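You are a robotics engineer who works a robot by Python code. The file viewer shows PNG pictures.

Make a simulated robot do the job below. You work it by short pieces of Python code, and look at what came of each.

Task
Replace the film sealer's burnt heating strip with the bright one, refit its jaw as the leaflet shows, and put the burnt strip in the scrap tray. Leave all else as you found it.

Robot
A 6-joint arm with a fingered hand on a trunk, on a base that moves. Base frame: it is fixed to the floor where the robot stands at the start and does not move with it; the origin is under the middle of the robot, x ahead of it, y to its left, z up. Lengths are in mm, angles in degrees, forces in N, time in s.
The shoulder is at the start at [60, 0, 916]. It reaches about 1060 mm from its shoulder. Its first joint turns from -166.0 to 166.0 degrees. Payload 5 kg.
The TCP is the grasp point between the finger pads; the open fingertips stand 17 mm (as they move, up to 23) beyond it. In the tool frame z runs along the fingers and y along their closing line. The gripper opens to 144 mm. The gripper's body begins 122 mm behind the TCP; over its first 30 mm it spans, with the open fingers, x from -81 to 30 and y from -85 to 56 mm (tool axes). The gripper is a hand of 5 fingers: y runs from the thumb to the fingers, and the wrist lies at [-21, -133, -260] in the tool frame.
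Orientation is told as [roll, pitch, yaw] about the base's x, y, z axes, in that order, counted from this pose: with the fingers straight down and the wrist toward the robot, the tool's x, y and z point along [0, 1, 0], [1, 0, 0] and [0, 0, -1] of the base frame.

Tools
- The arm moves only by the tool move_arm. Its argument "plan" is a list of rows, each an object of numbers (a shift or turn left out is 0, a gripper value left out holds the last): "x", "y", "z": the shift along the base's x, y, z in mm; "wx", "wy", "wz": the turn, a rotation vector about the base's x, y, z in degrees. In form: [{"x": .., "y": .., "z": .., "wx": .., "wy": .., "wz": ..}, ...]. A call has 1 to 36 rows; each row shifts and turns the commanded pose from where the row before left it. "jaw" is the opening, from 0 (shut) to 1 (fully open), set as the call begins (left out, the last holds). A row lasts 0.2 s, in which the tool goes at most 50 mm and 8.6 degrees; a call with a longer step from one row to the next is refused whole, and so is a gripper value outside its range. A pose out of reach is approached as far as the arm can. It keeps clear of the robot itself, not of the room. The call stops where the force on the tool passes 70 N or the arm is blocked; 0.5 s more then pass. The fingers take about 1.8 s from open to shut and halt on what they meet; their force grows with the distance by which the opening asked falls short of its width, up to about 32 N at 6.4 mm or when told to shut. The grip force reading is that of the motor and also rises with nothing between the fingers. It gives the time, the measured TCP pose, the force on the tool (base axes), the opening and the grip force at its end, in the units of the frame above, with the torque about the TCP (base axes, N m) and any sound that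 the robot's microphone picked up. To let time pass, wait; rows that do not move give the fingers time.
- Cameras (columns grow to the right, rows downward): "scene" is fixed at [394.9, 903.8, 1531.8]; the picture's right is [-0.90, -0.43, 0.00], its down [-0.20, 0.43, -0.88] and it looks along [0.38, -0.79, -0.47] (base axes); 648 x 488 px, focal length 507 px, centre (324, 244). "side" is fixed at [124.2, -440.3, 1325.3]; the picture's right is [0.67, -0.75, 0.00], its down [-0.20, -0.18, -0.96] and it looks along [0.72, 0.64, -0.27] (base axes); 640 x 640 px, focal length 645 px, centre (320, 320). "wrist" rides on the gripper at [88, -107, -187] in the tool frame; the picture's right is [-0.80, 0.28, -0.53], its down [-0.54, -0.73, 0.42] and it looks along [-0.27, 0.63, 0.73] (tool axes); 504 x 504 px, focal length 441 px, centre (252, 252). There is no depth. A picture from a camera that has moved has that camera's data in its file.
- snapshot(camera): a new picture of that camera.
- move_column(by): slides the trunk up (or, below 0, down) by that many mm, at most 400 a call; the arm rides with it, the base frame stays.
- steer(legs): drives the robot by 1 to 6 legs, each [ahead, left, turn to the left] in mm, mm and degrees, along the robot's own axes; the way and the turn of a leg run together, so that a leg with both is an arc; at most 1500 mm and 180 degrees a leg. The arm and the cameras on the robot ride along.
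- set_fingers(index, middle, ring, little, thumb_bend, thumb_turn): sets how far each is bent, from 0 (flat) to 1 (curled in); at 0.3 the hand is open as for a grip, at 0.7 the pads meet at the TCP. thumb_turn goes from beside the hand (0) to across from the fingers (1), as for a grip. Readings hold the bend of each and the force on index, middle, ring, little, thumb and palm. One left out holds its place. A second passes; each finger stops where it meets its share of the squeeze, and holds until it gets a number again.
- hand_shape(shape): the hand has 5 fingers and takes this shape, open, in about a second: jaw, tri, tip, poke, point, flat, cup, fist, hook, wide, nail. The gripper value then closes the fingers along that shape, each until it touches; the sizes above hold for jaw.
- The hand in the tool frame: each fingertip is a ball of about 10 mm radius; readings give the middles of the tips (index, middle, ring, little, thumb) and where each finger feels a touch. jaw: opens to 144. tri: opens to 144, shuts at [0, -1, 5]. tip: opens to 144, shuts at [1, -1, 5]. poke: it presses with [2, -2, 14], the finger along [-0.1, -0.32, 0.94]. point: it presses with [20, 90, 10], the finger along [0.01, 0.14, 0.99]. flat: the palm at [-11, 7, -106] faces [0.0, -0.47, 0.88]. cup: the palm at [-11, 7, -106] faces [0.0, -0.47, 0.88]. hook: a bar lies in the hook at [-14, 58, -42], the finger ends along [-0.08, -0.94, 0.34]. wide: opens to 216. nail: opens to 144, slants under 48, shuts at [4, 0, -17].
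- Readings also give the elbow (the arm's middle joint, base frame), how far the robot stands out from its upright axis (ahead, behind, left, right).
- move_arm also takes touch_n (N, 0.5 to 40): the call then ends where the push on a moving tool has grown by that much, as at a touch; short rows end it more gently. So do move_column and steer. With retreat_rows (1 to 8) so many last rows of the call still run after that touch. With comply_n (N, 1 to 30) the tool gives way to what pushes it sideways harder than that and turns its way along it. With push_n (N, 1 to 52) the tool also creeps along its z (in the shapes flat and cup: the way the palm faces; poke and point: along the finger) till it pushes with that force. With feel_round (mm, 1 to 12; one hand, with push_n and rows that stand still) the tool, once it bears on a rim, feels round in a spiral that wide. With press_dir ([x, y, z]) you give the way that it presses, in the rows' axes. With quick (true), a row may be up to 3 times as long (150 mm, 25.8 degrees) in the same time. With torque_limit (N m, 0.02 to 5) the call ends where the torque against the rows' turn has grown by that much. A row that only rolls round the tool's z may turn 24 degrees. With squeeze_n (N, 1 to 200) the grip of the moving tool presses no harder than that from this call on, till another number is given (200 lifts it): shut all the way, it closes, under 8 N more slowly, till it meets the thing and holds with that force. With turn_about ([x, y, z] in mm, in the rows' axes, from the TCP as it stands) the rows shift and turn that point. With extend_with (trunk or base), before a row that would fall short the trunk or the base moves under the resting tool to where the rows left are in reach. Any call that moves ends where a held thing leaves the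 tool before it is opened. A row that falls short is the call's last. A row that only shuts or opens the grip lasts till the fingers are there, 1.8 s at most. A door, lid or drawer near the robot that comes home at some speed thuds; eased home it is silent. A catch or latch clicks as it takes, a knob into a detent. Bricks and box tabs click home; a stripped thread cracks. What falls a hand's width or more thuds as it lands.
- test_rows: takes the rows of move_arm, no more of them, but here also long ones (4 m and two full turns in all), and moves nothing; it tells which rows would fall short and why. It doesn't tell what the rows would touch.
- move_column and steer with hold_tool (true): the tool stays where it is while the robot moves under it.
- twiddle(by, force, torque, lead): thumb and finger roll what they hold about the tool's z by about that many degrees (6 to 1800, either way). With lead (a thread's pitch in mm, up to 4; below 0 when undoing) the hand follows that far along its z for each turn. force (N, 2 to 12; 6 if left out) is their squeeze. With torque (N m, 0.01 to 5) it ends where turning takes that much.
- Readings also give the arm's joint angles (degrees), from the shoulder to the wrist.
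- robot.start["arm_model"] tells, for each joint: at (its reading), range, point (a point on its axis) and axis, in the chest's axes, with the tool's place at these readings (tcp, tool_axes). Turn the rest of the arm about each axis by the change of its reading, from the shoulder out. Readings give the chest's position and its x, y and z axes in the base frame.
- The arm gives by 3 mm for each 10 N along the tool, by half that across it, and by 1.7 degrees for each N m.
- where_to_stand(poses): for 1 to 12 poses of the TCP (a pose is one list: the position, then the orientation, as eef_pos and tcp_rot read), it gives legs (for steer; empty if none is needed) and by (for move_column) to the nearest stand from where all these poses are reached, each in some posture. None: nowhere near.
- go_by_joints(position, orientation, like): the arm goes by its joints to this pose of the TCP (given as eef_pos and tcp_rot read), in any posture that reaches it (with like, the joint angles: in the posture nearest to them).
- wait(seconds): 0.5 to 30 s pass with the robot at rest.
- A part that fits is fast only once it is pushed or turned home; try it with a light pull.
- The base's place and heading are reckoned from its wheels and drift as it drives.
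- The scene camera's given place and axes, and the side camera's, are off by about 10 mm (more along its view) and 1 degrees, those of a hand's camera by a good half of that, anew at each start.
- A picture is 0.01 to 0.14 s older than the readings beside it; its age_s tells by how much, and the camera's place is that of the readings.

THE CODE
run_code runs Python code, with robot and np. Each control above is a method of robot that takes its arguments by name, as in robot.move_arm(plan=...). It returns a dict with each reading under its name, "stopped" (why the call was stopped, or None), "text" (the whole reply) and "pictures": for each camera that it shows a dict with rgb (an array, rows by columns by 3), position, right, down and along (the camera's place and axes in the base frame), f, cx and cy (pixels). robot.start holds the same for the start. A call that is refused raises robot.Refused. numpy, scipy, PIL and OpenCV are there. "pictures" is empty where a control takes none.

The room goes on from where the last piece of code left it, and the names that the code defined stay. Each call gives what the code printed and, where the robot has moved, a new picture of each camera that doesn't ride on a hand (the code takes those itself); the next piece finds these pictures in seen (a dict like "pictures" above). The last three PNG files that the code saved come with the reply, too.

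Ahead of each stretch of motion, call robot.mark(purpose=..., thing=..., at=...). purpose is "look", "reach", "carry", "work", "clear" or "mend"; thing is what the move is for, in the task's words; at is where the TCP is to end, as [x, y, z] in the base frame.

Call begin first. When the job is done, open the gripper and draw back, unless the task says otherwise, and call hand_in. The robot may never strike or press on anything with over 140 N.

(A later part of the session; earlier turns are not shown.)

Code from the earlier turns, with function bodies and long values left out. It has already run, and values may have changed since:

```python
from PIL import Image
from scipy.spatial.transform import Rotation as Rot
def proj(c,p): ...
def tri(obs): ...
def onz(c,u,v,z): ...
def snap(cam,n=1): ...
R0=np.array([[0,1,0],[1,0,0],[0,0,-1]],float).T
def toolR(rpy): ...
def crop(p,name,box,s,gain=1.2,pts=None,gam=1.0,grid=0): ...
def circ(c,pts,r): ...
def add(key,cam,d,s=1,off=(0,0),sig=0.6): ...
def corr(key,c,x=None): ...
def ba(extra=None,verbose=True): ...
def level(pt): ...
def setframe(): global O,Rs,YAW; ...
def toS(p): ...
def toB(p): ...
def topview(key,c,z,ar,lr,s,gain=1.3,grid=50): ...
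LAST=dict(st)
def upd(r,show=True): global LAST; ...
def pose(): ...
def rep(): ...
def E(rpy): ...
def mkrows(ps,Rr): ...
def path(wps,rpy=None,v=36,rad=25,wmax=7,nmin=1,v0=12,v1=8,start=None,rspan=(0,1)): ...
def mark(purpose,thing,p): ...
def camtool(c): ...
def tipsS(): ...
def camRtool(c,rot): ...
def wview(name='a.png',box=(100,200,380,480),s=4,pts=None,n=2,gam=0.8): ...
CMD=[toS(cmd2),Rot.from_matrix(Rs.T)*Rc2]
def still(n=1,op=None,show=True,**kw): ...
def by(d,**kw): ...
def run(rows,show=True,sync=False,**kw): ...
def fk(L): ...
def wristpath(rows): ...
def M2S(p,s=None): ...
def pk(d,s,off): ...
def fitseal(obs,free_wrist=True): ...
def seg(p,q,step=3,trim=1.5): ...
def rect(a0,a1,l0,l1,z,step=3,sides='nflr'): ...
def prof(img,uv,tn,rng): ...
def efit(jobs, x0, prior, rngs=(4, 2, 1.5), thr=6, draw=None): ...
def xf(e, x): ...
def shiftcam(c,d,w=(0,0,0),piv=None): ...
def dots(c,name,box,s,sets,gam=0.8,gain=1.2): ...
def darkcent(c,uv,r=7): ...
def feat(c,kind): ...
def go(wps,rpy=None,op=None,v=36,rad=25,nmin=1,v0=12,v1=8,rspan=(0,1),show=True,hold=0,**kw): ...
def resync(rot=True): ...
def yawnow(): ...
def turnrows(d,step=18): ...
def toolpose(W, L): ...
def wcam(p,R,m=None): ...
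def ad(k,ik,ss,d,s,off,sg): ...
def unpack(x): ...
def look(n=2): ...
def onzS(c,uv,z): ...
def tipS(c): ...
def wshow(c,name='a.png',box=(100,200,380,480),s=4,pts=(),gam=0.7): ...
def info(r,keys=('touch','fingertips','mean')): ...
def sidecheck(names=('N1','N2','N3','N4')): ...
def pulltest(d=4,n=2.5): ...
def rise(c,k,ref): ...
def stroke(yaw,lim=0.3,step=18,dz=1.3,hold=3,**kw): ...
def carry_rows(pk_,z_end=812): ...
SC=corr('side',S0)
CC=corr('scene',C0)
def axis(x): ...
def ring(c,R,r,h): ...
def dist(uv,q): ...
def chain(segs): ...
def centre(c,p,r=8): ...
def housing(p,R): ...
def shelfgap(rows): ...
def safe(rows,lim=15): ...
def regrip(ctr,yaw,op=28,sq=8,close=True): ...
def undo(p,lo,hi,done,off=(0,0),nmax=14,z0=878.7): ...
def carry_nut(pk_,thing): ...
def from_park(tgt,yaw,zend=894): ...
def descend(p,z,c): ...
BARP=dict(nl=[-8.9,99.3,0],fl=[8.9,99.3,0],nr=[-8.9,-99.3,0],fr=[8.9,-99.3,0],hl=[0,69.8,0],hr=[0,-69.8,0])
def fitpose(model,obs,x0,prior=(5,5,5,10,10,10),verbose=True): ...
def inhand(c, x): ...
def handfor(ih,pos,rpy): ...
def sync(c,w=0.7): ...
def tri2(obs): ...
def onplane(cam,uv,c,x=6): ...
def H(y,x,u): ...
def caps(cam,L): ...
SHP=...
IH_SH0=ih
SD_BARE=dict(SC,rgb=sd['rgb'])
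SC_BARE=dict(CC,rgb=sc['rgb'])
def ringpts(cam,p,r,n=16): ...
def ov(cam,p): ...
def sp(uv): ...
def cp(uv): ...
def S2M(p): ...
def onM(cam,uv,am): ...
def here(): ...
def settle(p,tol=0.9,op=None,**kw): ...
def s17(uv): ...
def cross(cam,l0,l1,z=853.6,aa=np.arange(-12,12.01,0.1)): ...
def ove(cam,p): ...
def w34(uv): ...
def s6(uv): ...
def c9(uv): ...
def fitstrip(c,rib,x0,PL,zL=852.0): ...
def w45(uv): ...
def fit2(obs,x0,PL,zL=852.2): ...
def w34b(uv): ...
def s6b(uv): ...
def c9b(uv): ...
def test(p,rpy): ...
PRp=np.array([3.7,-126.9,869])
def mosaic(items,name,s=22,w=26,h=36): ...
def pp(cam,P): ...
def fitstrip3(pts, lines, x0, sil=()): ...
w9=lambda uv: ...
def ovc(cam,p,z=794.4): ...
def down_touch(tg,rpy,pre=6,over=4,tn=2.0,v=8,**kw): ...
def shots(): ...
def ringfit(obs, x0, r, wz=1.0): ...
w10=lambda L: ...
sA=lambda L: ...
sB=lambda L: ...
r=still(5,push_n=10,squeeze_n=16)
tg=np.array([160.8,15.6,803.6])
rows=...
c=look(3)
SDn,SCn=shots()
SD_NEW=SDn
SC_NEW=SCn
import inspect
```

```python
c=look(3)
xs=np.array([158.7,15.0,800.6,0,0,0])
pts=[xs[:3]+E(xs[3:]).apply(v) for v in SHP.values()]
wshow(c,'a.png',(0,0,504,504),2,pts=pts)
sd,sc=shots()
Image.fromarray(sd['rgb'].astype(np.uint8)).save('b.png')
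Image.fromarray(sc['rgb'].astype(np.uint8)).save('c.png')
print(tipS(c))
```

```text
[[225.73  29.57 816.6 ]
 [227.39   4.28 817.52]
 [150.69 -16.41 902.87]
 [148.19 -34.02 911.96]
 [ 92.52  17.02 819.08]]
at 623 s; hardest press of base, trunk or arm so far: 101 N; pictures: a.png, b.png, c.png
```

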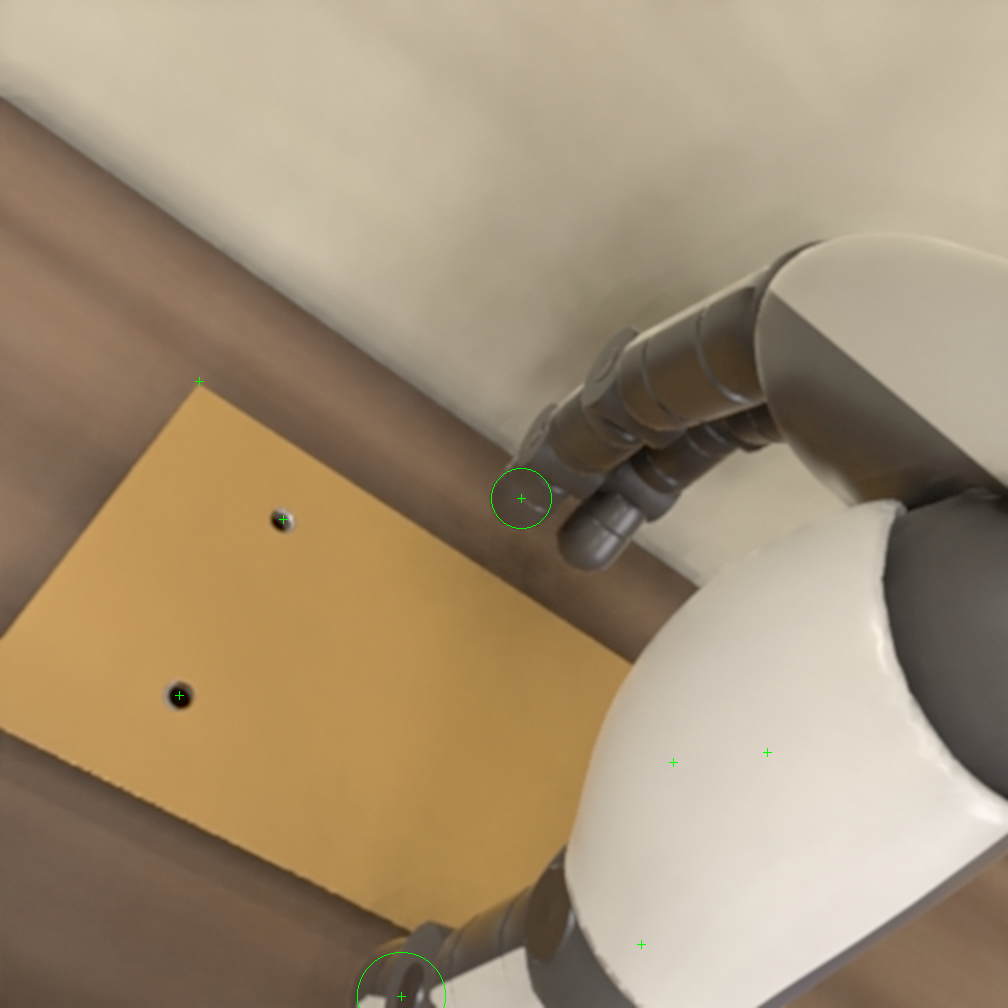

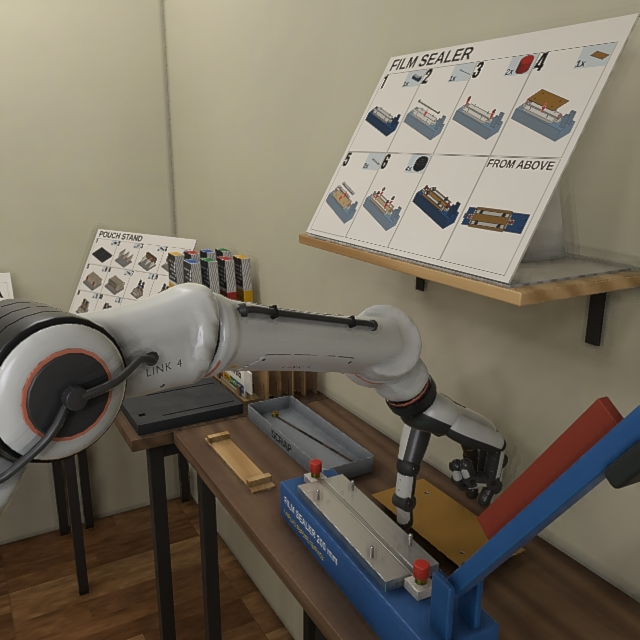

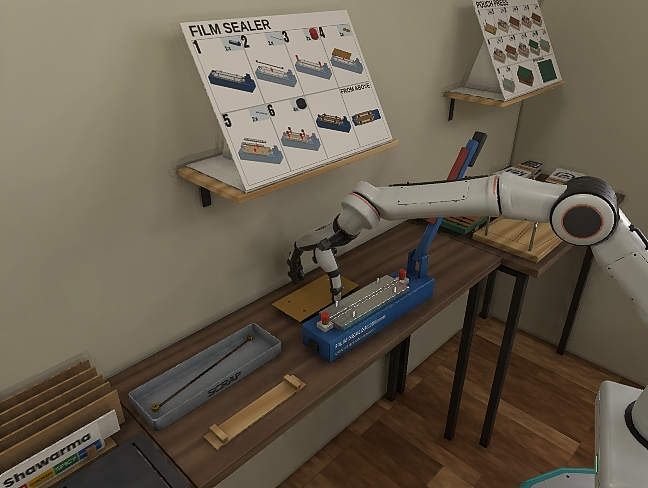

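```python
mark('reach','cover sheet',[160.3,15.6,803.8])
r=go([[160.3,15.6,803.8]],v=10,v0=6,v1=4)
print(here());c=look(2);print(tipS(c))
wshow(c,'a.png',(0,0,504,504),2,pts=pts)
```

```text
t 624.4 S [160.    16.17 802.9 ] rpy [-1.2   0.2  -0.06] F [ 0.31  0.32 -0.1 ] M [ 0.01 -0.01 -0.04] open 113.1 grip 0.0 ff [0.0, 0.0, 0.1, 0.0, 0.0, 0.0] STOP: None
   cmd [160.3  15.6 803.8] [-1.   0.2 -0.1]
[159.91  16.29 802.85]
[[225.81  29.17 796.58]
 [227.47   3.88 797.51]
 [150.76 -16.79 882.86]
 [148.26 -34.4  891.95]
 [ 92.6   16.63 799.06]]
at 624 s; hardest press of base, trunk or arm so far: 101 N; pictures: scene, side, a.png
```

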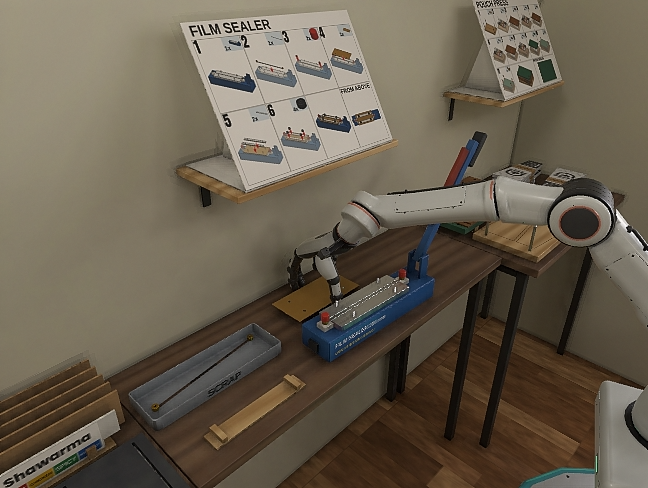

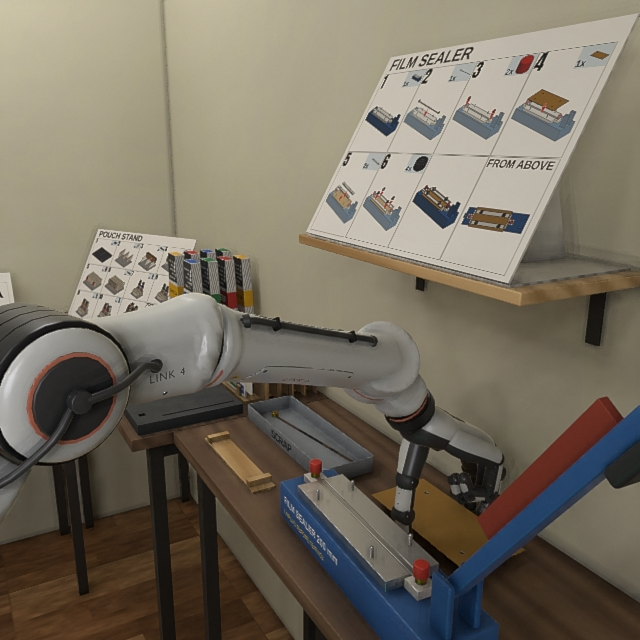

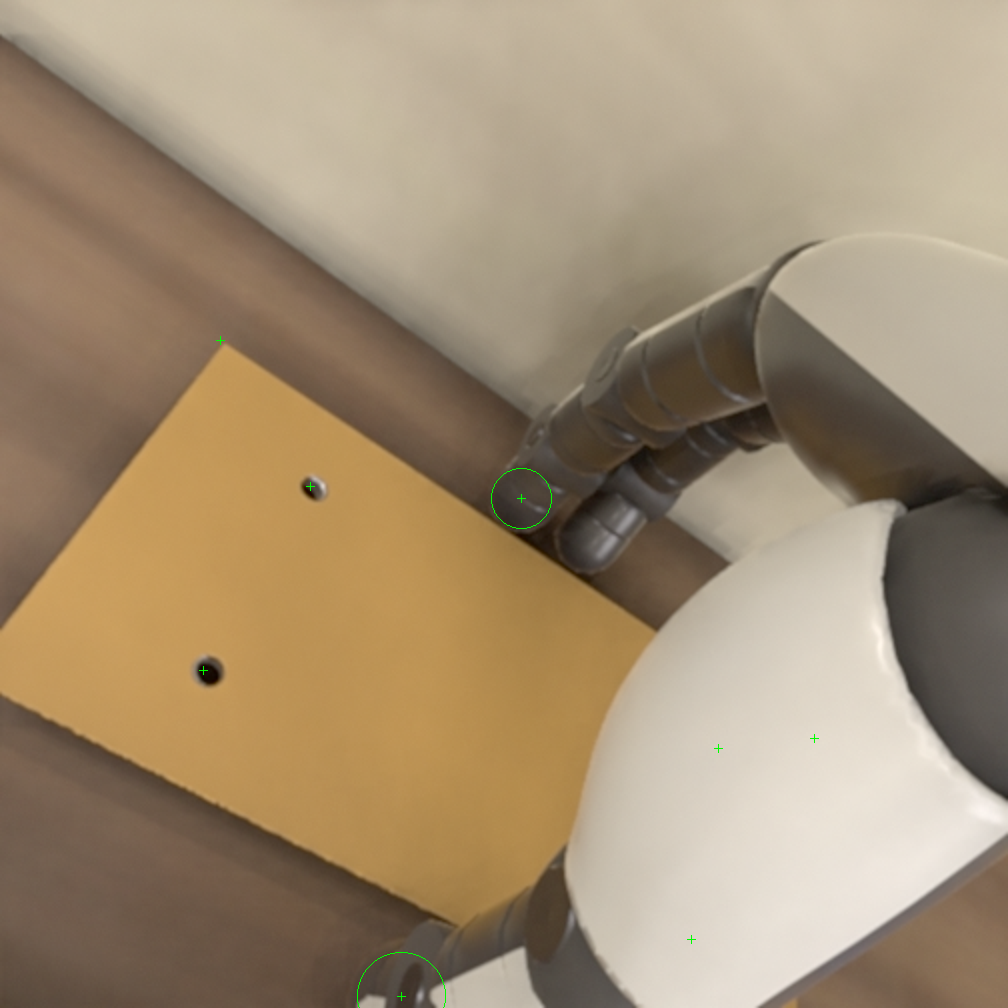

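```python
r=still(1,op=0,squeeze_n=6)
c=look(2);print(tipS(c))
wshow(c,'a.png',(0,0,504,504),2,pts=pts)
```

```text
t 625.9 S [160.03  16.08 803.1 ] rpy [-1.2   0.2  -0.06] F [ 0.66  0.23 -0.3 ] M [ 0.03 -0.01  0.01] open 97.0 grip 5.6 ff [3.0, 2.1, 0.0, 0.1, 5.5, 0.0] STOP: None
   cmd [160.3  15.6 803.8] [-1.   0.2 -0.1]
[[215.05  28.26 796.48]
 [216.51   4.35 796.68]
 [149.92 -16.88 889.7 ]
 [150.33 -32.5  898.53]
 [ 98.44  16.8  798.96]]
at 626 s; hardest press of base, trunk or arm so far: 101 N; pictures: scene, side, a.png
```

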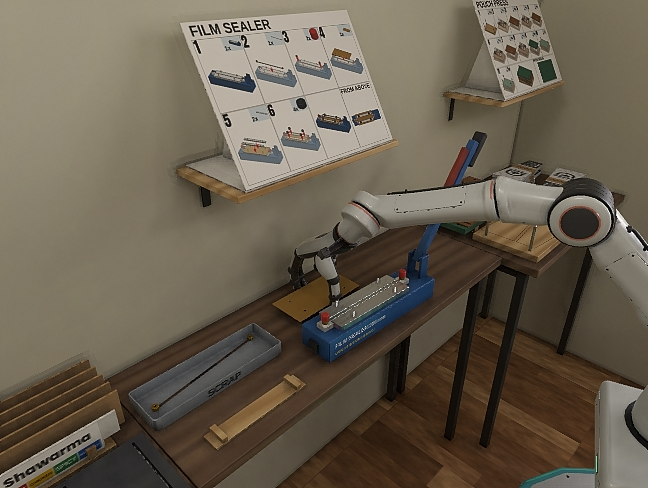

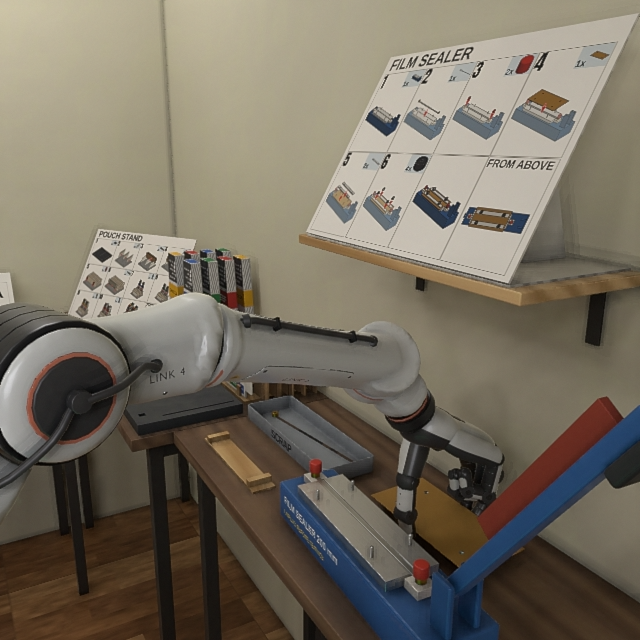

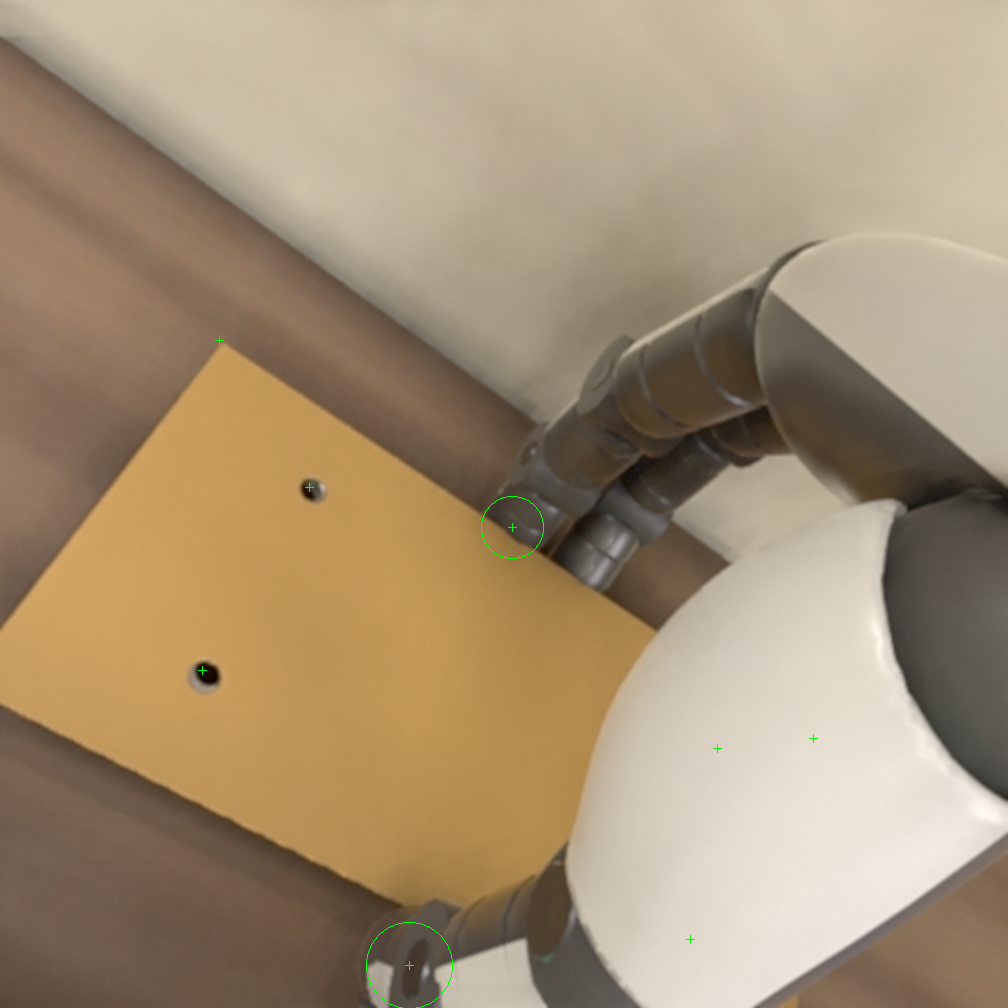

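```python
mark('carry','cover sheet',[11.5,4.5,857])
rows=path([[160.3,15.6,836],[130,12,885],[40,6,886],[11.8,4.4,879]],(-1,0.2,-2.9),v=24,rad=22,v0=6,v1=5,start=tuple(CMD),rspan=(0.2,0.9))
print(len(rows),shelfgap(rows).min())
r=run(safe(rows),squeeze_n=7)
c=look(3);print(here(),tipS(c))
xs=np.r_[c['tcp']+[-2.5,-1,-2.5],0,0,-2.9]
pts=[xs[:3]+E(xs[3:]).apply(v) for v in SHP.values()]
wshow(c,'a.png',(0,0,504,504),2,pts=pts)
```

```text
12 16.227786746706297
t 628.7 S [ 11.3    4.22 879.1 ] rpy [-1.1   0.2  -2.76] F [ 0.42 -0.91  0.2 ] M [-0.02 -0.01 -0.02] open 84.0 grip 6.7 ff [5.7, 0.2, 0.0, 0.1, 5.9, 0.0] STOP: None
   cmd [ 11.8   4.4 879. ] [-1.   0.2 -2.9]
[ 11.47   4.43 879.27] [[ 64.66  14.7  872.99]
 [ 59.21  -9.54 874.46]
 [  4.23 -28.74 973.  ]
 [  1.86 -45.6  981.02]
 [-43.56   6.26 874.28]]
at 629 s; hardest press of base, trunk or arm so far: 101 N; pictures: scene, side, a.png
```

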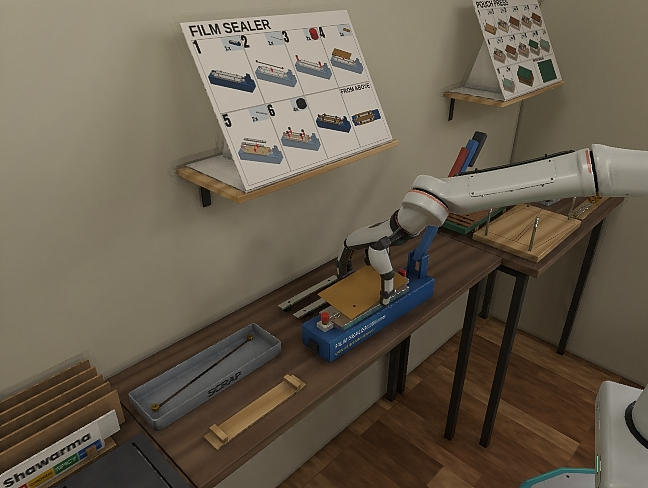

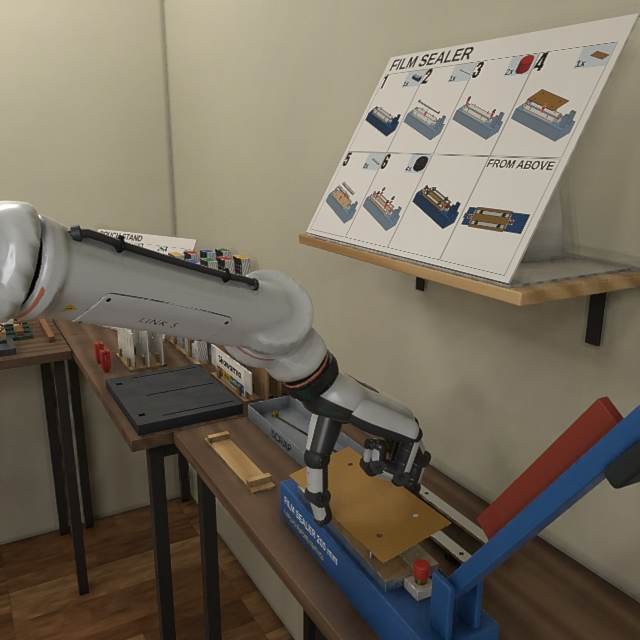

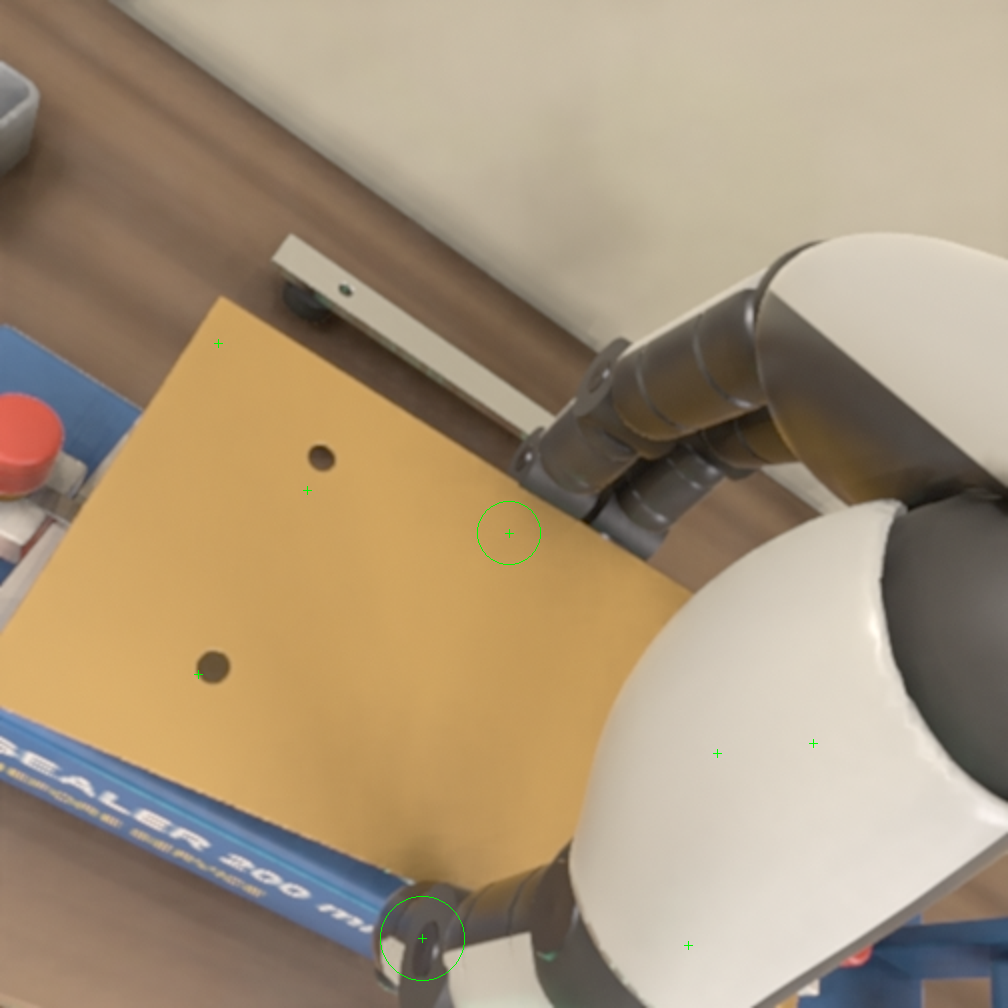

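```python
sd,sc=shots()
crop(sd,'b.png',(280,420,470,610),5,gam=0.8)
crop(sc,'c.png',(300,245,430,335),7,gam=0.8)
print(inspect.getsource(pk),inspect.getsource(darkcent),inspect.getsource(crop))
print(LAST['text'])
```

```text
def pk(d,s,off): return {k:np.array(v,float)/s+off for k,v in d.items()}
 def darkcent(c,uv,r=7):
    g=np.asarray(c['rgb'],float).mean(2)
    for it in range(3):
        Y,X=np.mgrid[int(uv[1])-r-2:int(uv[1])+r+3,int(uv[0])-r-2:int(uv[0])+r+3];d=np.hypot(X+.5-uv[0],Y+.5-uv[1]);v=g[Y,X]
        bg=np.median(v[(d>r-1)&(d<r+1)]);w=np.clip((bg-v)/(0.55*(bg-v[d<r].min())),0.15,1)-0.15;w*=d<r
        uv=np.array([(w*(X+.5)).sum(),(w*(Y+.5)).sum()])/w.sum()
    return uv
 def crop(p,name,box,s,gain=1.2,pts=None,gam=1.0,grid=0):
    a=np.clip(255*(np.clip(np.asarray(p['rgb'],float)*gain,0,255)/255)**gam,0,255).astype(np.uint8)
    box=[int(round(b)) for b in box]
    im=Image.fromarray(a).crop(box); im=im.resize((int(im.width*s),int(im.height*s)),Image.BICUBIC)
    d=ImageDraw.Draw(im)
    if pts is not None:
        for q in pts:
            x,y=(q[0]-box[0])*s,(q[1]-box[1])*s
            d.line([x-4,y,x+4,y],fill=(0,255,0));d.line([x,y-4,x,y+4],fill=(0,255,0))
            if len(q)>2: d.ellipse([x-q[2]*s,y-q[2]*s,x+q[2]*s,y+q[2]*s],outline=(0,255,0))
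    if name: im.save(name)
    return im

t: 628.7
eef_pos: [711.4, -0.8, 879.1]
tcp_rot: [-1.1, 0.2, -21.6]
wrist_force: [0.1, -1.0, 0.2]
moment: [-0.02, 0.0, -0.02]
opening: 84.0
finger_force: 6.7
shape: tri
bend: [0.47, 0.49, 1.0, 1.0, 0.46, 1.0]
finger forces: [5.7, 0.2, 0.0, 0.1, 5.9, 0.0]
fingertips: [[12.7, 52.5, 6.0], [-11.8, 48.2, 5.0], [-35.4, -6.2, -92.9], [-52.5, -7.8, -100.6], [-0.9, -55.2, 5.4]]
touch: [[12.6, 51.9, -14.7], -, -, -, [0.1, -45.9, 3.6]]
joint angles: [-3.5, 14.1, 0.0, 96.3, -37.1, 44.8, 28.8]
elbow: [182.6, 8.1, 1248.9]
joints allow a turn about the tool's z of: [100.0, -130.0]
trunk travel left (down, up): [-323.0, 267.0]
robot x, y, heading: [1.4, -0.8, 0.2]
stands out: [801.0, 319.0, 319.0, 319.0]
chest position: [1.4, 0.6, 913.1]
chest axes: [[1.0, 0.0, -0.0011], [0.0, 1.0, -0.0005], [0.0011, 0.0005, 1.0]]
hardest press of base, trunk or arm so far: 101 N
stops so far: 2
at 629 s; hardest press of base, trunk or arm so far: 101 N; pictures: b.png, c.png
```

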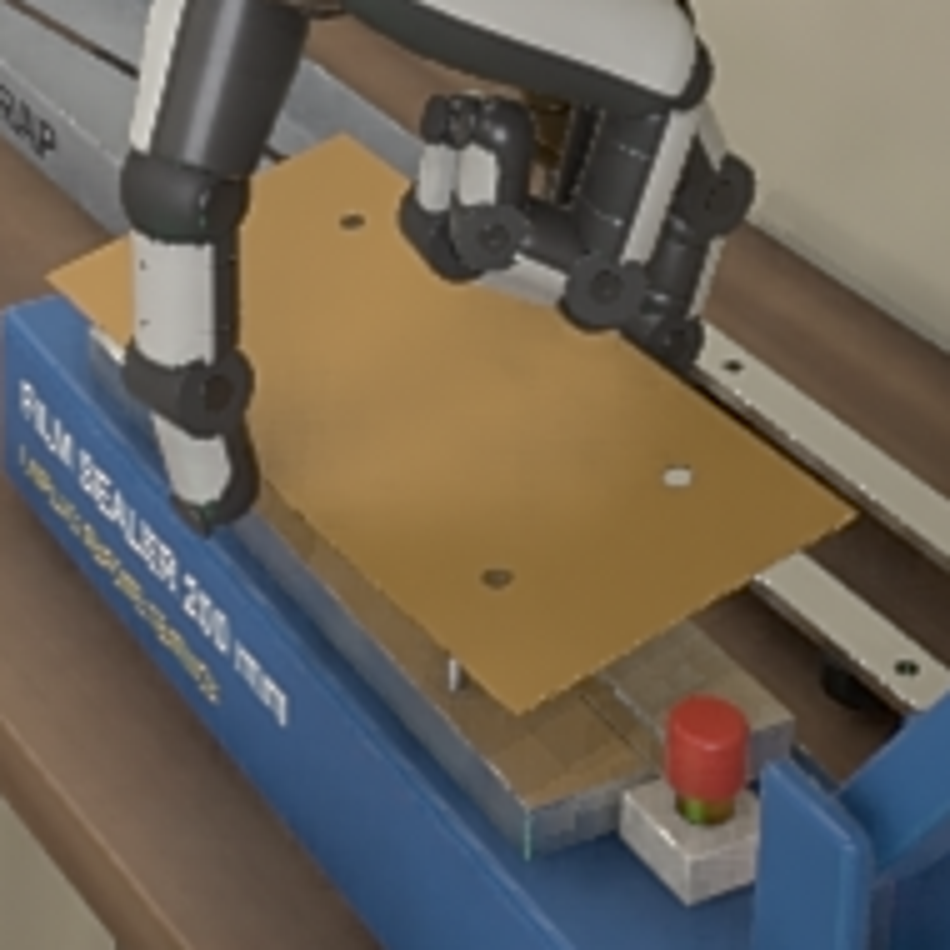

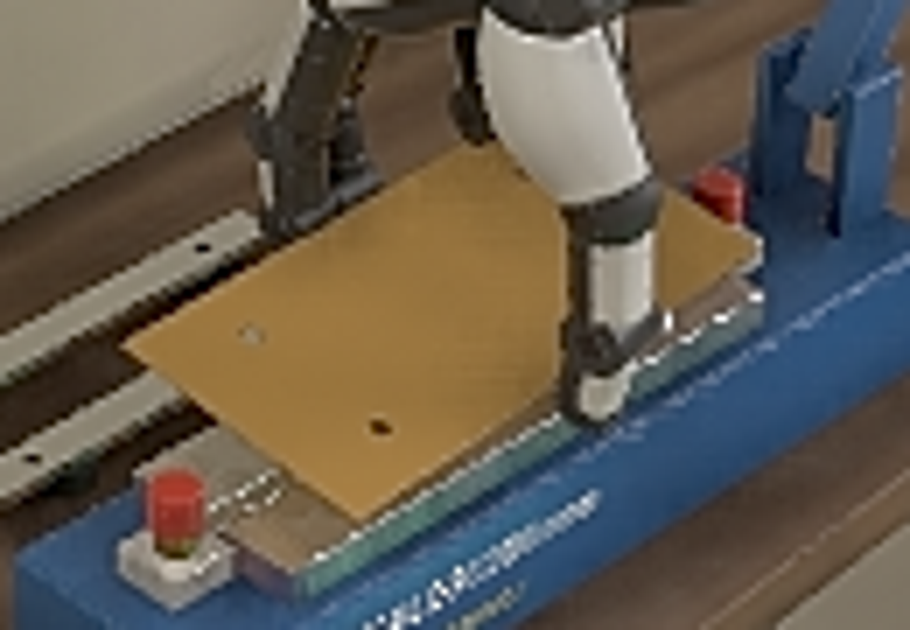

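```python
dsd=pk(dict(fl=(342,131),nl=(45,276),fr=(861,515),nr=(518,715),h2=(351,221),h4=(677,477),h3=(496,577)),5,np.array([280,420]))
dsc=pk(dict(fl=(120,346),nl=(362,523),nr=(763,238),h2=(250,333),h1=(379,427)),7,np.array([300,245]))
dw=dict(fl=np.array([221,295])/2,h2=darkcent(c,np.array([321,457])/2,10),h1=darkcent(c,np.array([213,667])/2,12))
print(dw)
x0=np.r_[c['tcp']+[3,-1,5],0,-10,-2.9]
x1=fitpose(SHP,[(sd,dsd),(sc,dsc),(c,dw)],x0,prior=(20,20,20,30,30,30))
x2=fitpose(SHP,[(sd,dsd),(sc,dsc)],x0,prior=(20,20,20,30,30,30))
ih=inhand(c,x1);print(ih[0],ih[1].as_euler('xyz',degrees=True))
print(handfor(ih,[10,3.1,854.3],(0,0,-2.9)))
```

```text
{'fl': array([110.5, 147.5]), 'h2': array([160.81, 229.06]), 'h1': array([106.75, 333.73])}
pose [ 14.48   4.15 885.94   1.3  -10.08   1.26] res [ 0.6  0.2 -0.  -0.3 -0.3 -0.2 -0.1  0.1  0.4  0.1  0.4 -0.3  0.4  0.1  0.1 -0.4 -0.6 -0.5  0.2  1.2  0.6  0.1  0.3 -0.2 -0.3  0.1  0.  -0.1 -0.1  0.1]
pose [ 14.47   4.54 885.68   1.32  -9.94   1.44] res [ 0.2  0.3 -0.4 -0.3 -0.4 -0.2 -0.   0.   0.1  0.2  0.3 -0.3  0.4  0.1  0.1 -0.1 -0.5 -0.3  0.   1.2  0.5  0.3  0.3  0. ]
[ 2.83 -0.47  6.51] [  2.35 -10.39   3.81]
(array([  6.11,   3.71, 848.38]), array([-3.08, 10.2 , -7.2 ]))
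at 629 s; hardest press of base, trunk or arm so far: 101 N; pictures: none, as the robot has not moved
```

```python
tp,tr=handfor(ih,[10.3,3.2,875.2],(0,-7,-2.9));print(tp,tr)
r=go([tp],tr,v=4,v0=3,v1=2,nmin=4)
c=look(3);sd,sc=shots();print(here(),tipS(c))
Rh=Rot.from_matrix(Rs.T@c['R']@R0.T)
xs=np.r_[c['tcp']+Rh.apply(ih[0]),(Rh*ih[1]).as_euler('xyz',degrees=True)];print(xs)
pts=[xs[:3]+E(xs[3:]).apply(v) for v in SHP.values()]
STUD=[M2S([a,l,869]) for a,l in ((-27,69.8),(27,69.8),(-27,-69.8),(27,-69.8))]
wshow(c,'a.png',(0,100,300,400),3.5,pts=pts)
crop(sd,'b.png',(280,420,470,610),5,gam=0.8,pts=[proj(sd,toB(p)) for p in pts])
crop(sc,'c.png',(300,245,430,335),7,gam=0.8,pts=[proj(sc,toB(p)) for p in pts])
```

```text
[  7.16   3.77 868.85] [-2.56  3.22 -7.13]
t 629.8 S [  7.09   3.85 869.7 ] rpy [-2.5   3.2  -6.96] F [-0.35  0.09 -0.7 ] M [-0.02 -0.02 -0.02] open 84.0 grip 7.1 ff [5.8, 0.1, 0.0, 0.0, 6.0, 0.0] STOP: None
   cmd [  7.16   3.77 868.85] [-2.56  3.22 -7.13]
[  6.96   3.97 869.36] [[ 60.    10.15 859.59]
 [ 51.28 -13.08 862.46]
 [  2.06 -26.91 963.56]
 [ -1.09 -43.4  972.07]
 [-47.58  10.52 867.35]]
[  9.96   3.53 875.38   0.08  -7.06  -2.72]
at 630 s; hardest press of base, trunk or arm so far: 101 N; pictures: scene, side, a.png, b.png, c.png
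```

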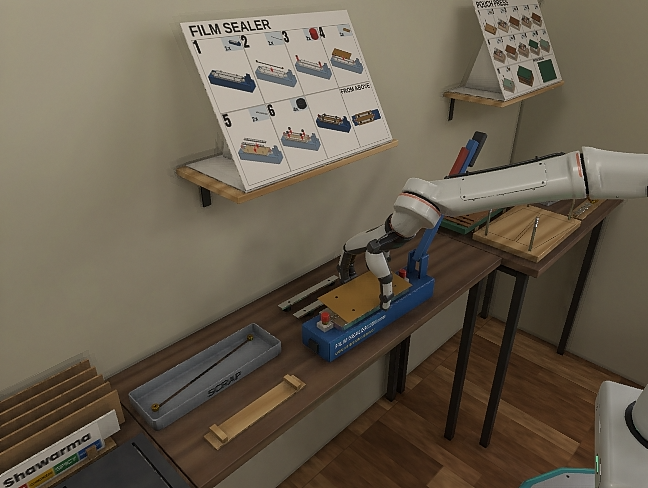

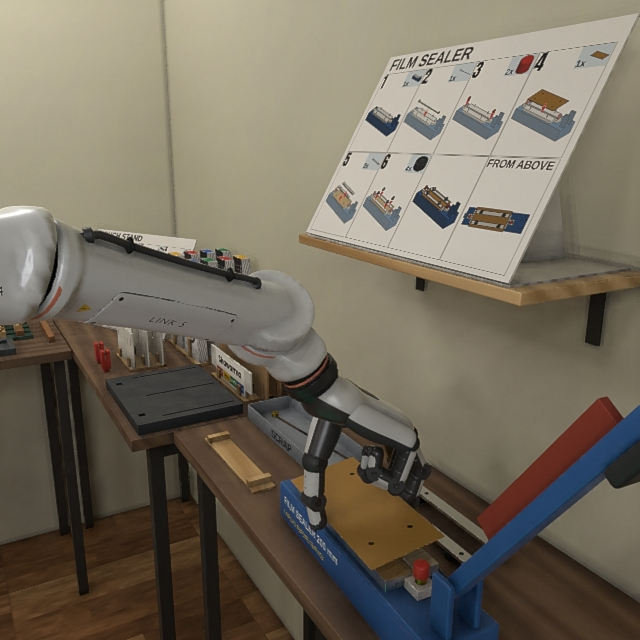

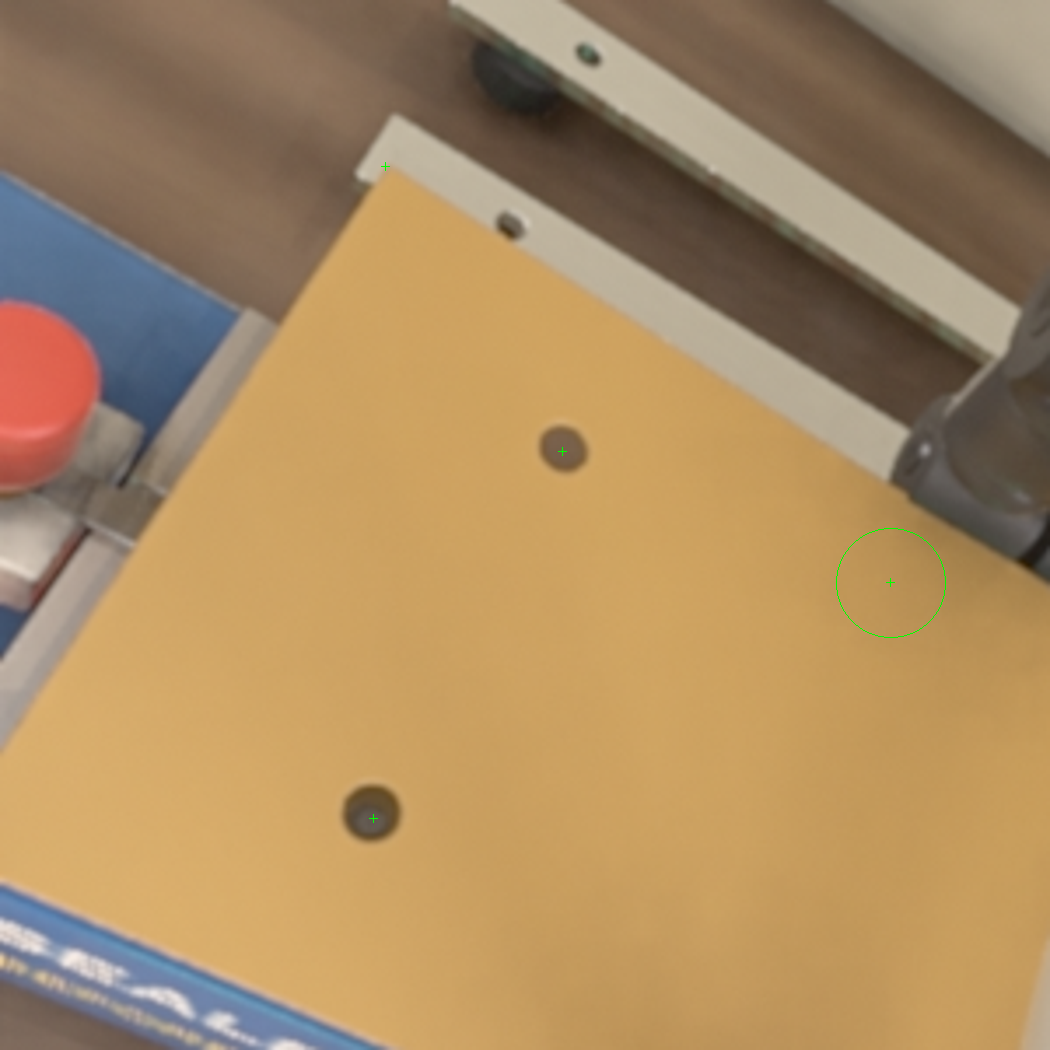

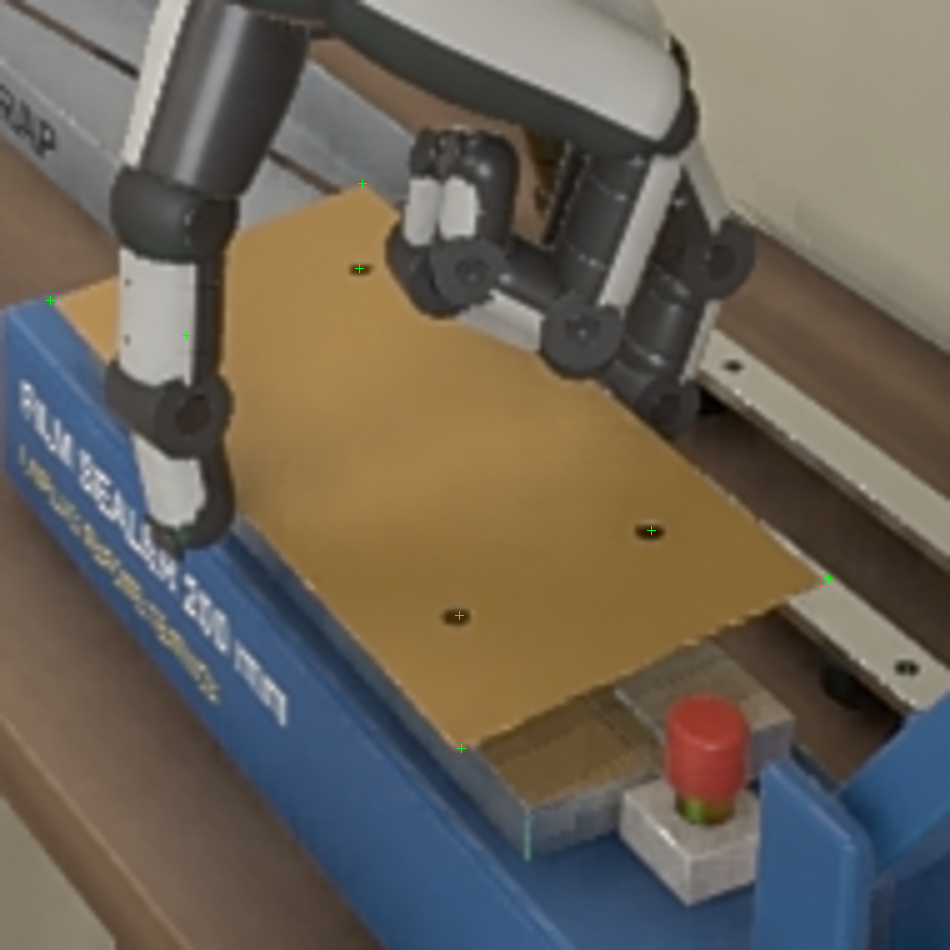

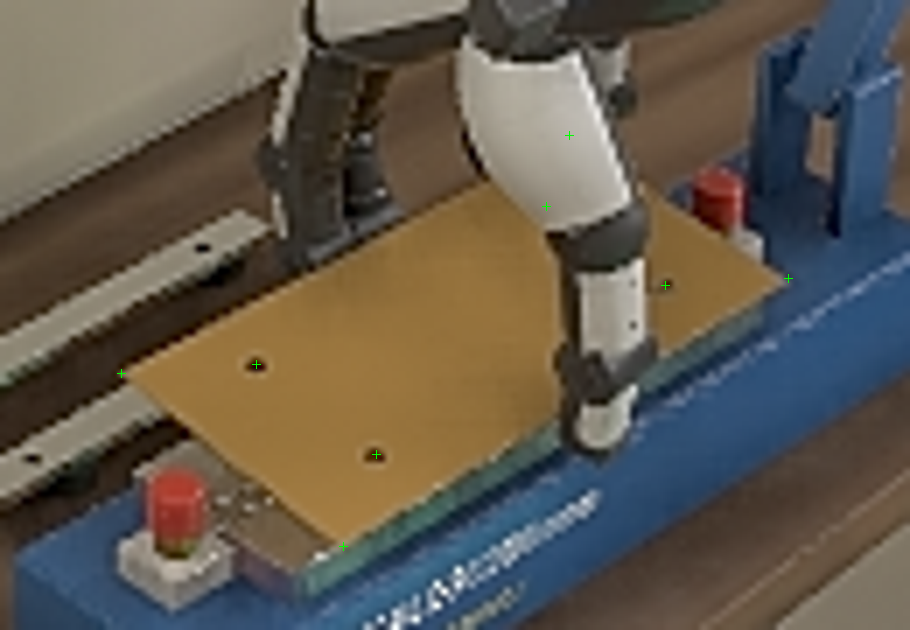

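```python
H=[xs[:3]+E(xs[3:]).apply(SHP[k]) for k in ('h1','h2','h3','h4')]
H0=[np.r_[h[:2],868.5] for h in H]
print(np.array(H),np.array(STUD))
ref=SD_NEW if isinstance(SD_NEW,dict) else dict(SC,rgb=SD_NEW)
refc=SC_NEW if isinstance(SC_NEW,dict) else dict(CC,rgb=SC_NEW)
mosaic([(sd,proj(sd,toB(H[2])),[proj(sd,toB(H[2]))]),(ref,proj(sd,toB(H[2])),[proj(sd,toB(H0[2]))]),(sd,proj(sd,toB(H[3])),[proj(sd,toB(H[3]))]),(ref,proj(sd,toB(H[3])),[proj(sd,toB(H0[3]))])],'a.png',s=14,w=22,h=30)
bp=[M2S([a,l,z]) for a in (-48,-44,44,48) for l in (-100,0,100,150) for z in (838,)]
crop(refc,'b.png',(295,265,440,365),7,gam=0.8,pts=[proj(sc,toB(p)) for p in bp])
crop(c,'c.png',(90,315,125,350),24,gam=0.6,pts=[proj(c,toB(H[0])),proj(c,toB(H0[0]))])
```

```text
[[-13.5   74.52 872.16]
 [ 40.03  71.98 878.79]
 [-20.11 -64.92 871.97]
 [ 33.42 -67.46 878.6 ]] [[-12.79  74.58 869.  ]
 [ 41.14  71.84 869.  ]
 [-19.87 -64.84 869.  ]
 [ 34.06 -67.58 869.  ]]
box 360 528
box 360 528
box 399 511
box 399 511
at 630 s; hardest press of base, trunk or arm so far: 101 N; pictures: a.png, b.png, c.png
```

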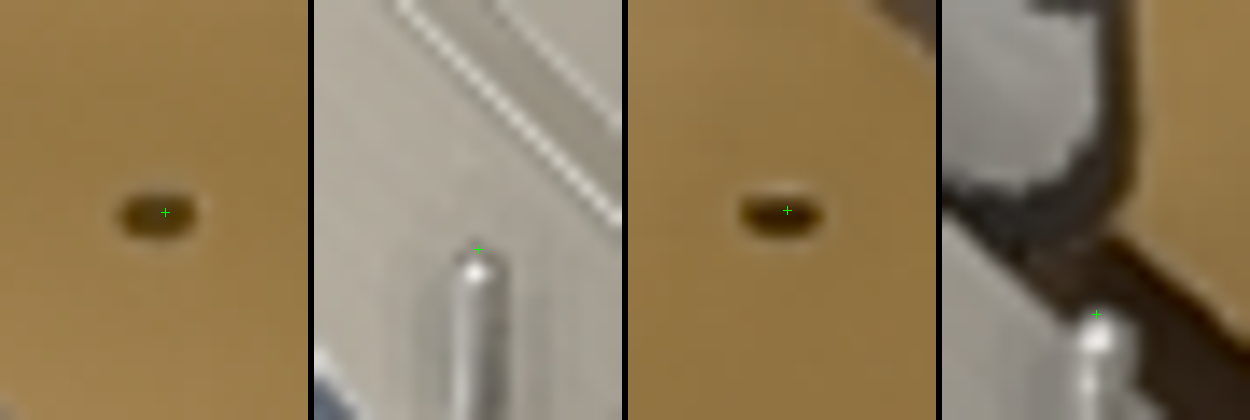

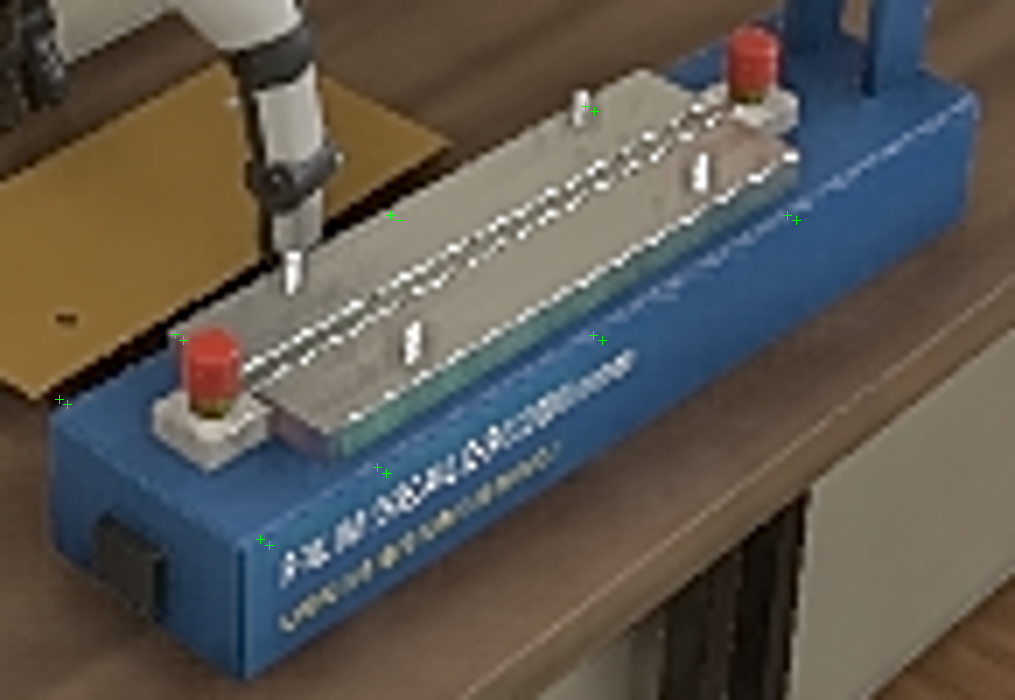

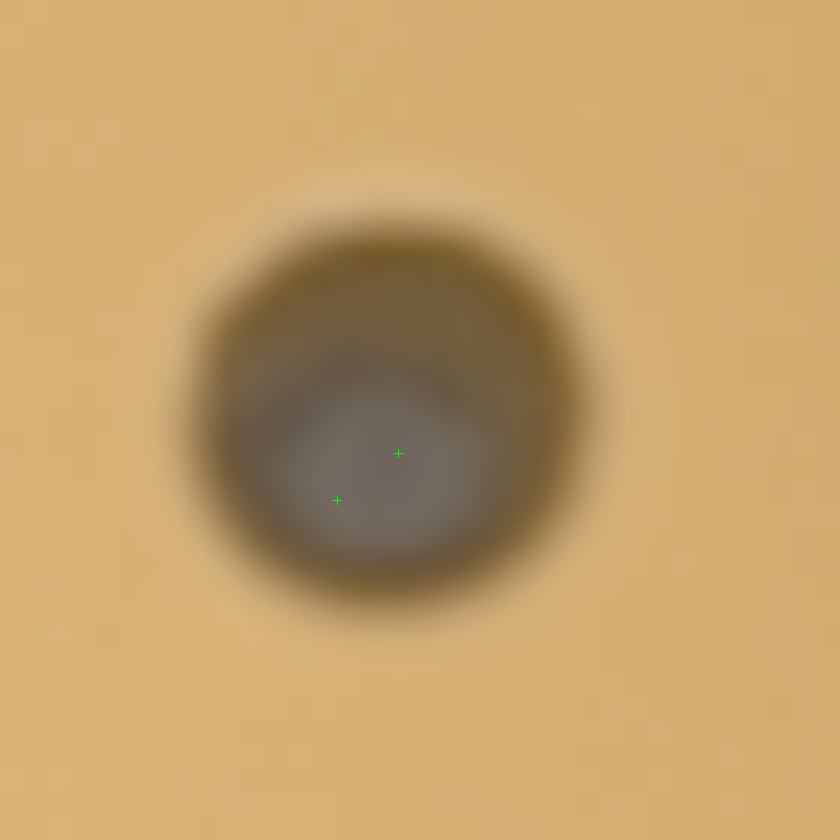

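```python
p1,r1=handfor(ih,[10.5,3.1,871.5],(0,-11,-2.9));p2,r2=handfor(ih,[10.5,3.1,860.5],(0,-11,-2.9));print(p1,r1,p2)
rows=chain([([p1],r1,dict(v=1.5,v0=1.5,v1=1.5,nmin=4)),([p2],r2,dict(v=1.6,v0=1.6,v1=1.2))])
r=run(safe(rows),touch_n=2.5)
c=look(3);sd,sc=shots();print(here(),tipS(c))
print([l for l in LAST['text'].split('\n') if 'touch' in l])
crop(c,'a.png',(0,100,300,400),3.5,gam=0.7)
crop(sd,'b.png',(280,420,470,610),5,gam=0.8)
crop(sc,'c.png',(300,245,430,335),7,gam=0.8)
```

```text
[  7.81   3.65 864.94] [-2.26 -0.77 -7.13] [  7.81   3.65 853.94]
t 632.9 S [  8.67   4.49 855.6 ] rpy [-2.4  -0.8  -6.86] F [ 0.99 -1.04  0.  ] M [-0.01 -0.07  0.03] open 84.3 grip 6.6 ff [5.8, 1.6, 0.0, 0.0, 6.1, 0.0] STOP: stopped in row 12: the force on the tool changed by as much as was asked; the commanded pose now lies on the row's line, as far along as the tool got
   cmd [  7.81   3.65 855.6 ] [-2.26 -0.77 -7.13]
[  8.44   4.9  855.5 ] [[ 61.16  10.91 849.6 ]
 [ 56.01 -12.28 851.46]
 [ -3.02 -25.07 949.59]
 [ -6.74 -41.5  957.97]
 [-45.94  11.67 849.94]]
['touch: [[13.0, 51.9, -14.8], [-11.4, 42.1, 8.0], -, -, [0.5, -45.7, 3.6]]']
at 633 s; hardest press of base, trunk or arm so far: 101 N; pictures: scene, side, a.png, b.png, c.png
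```

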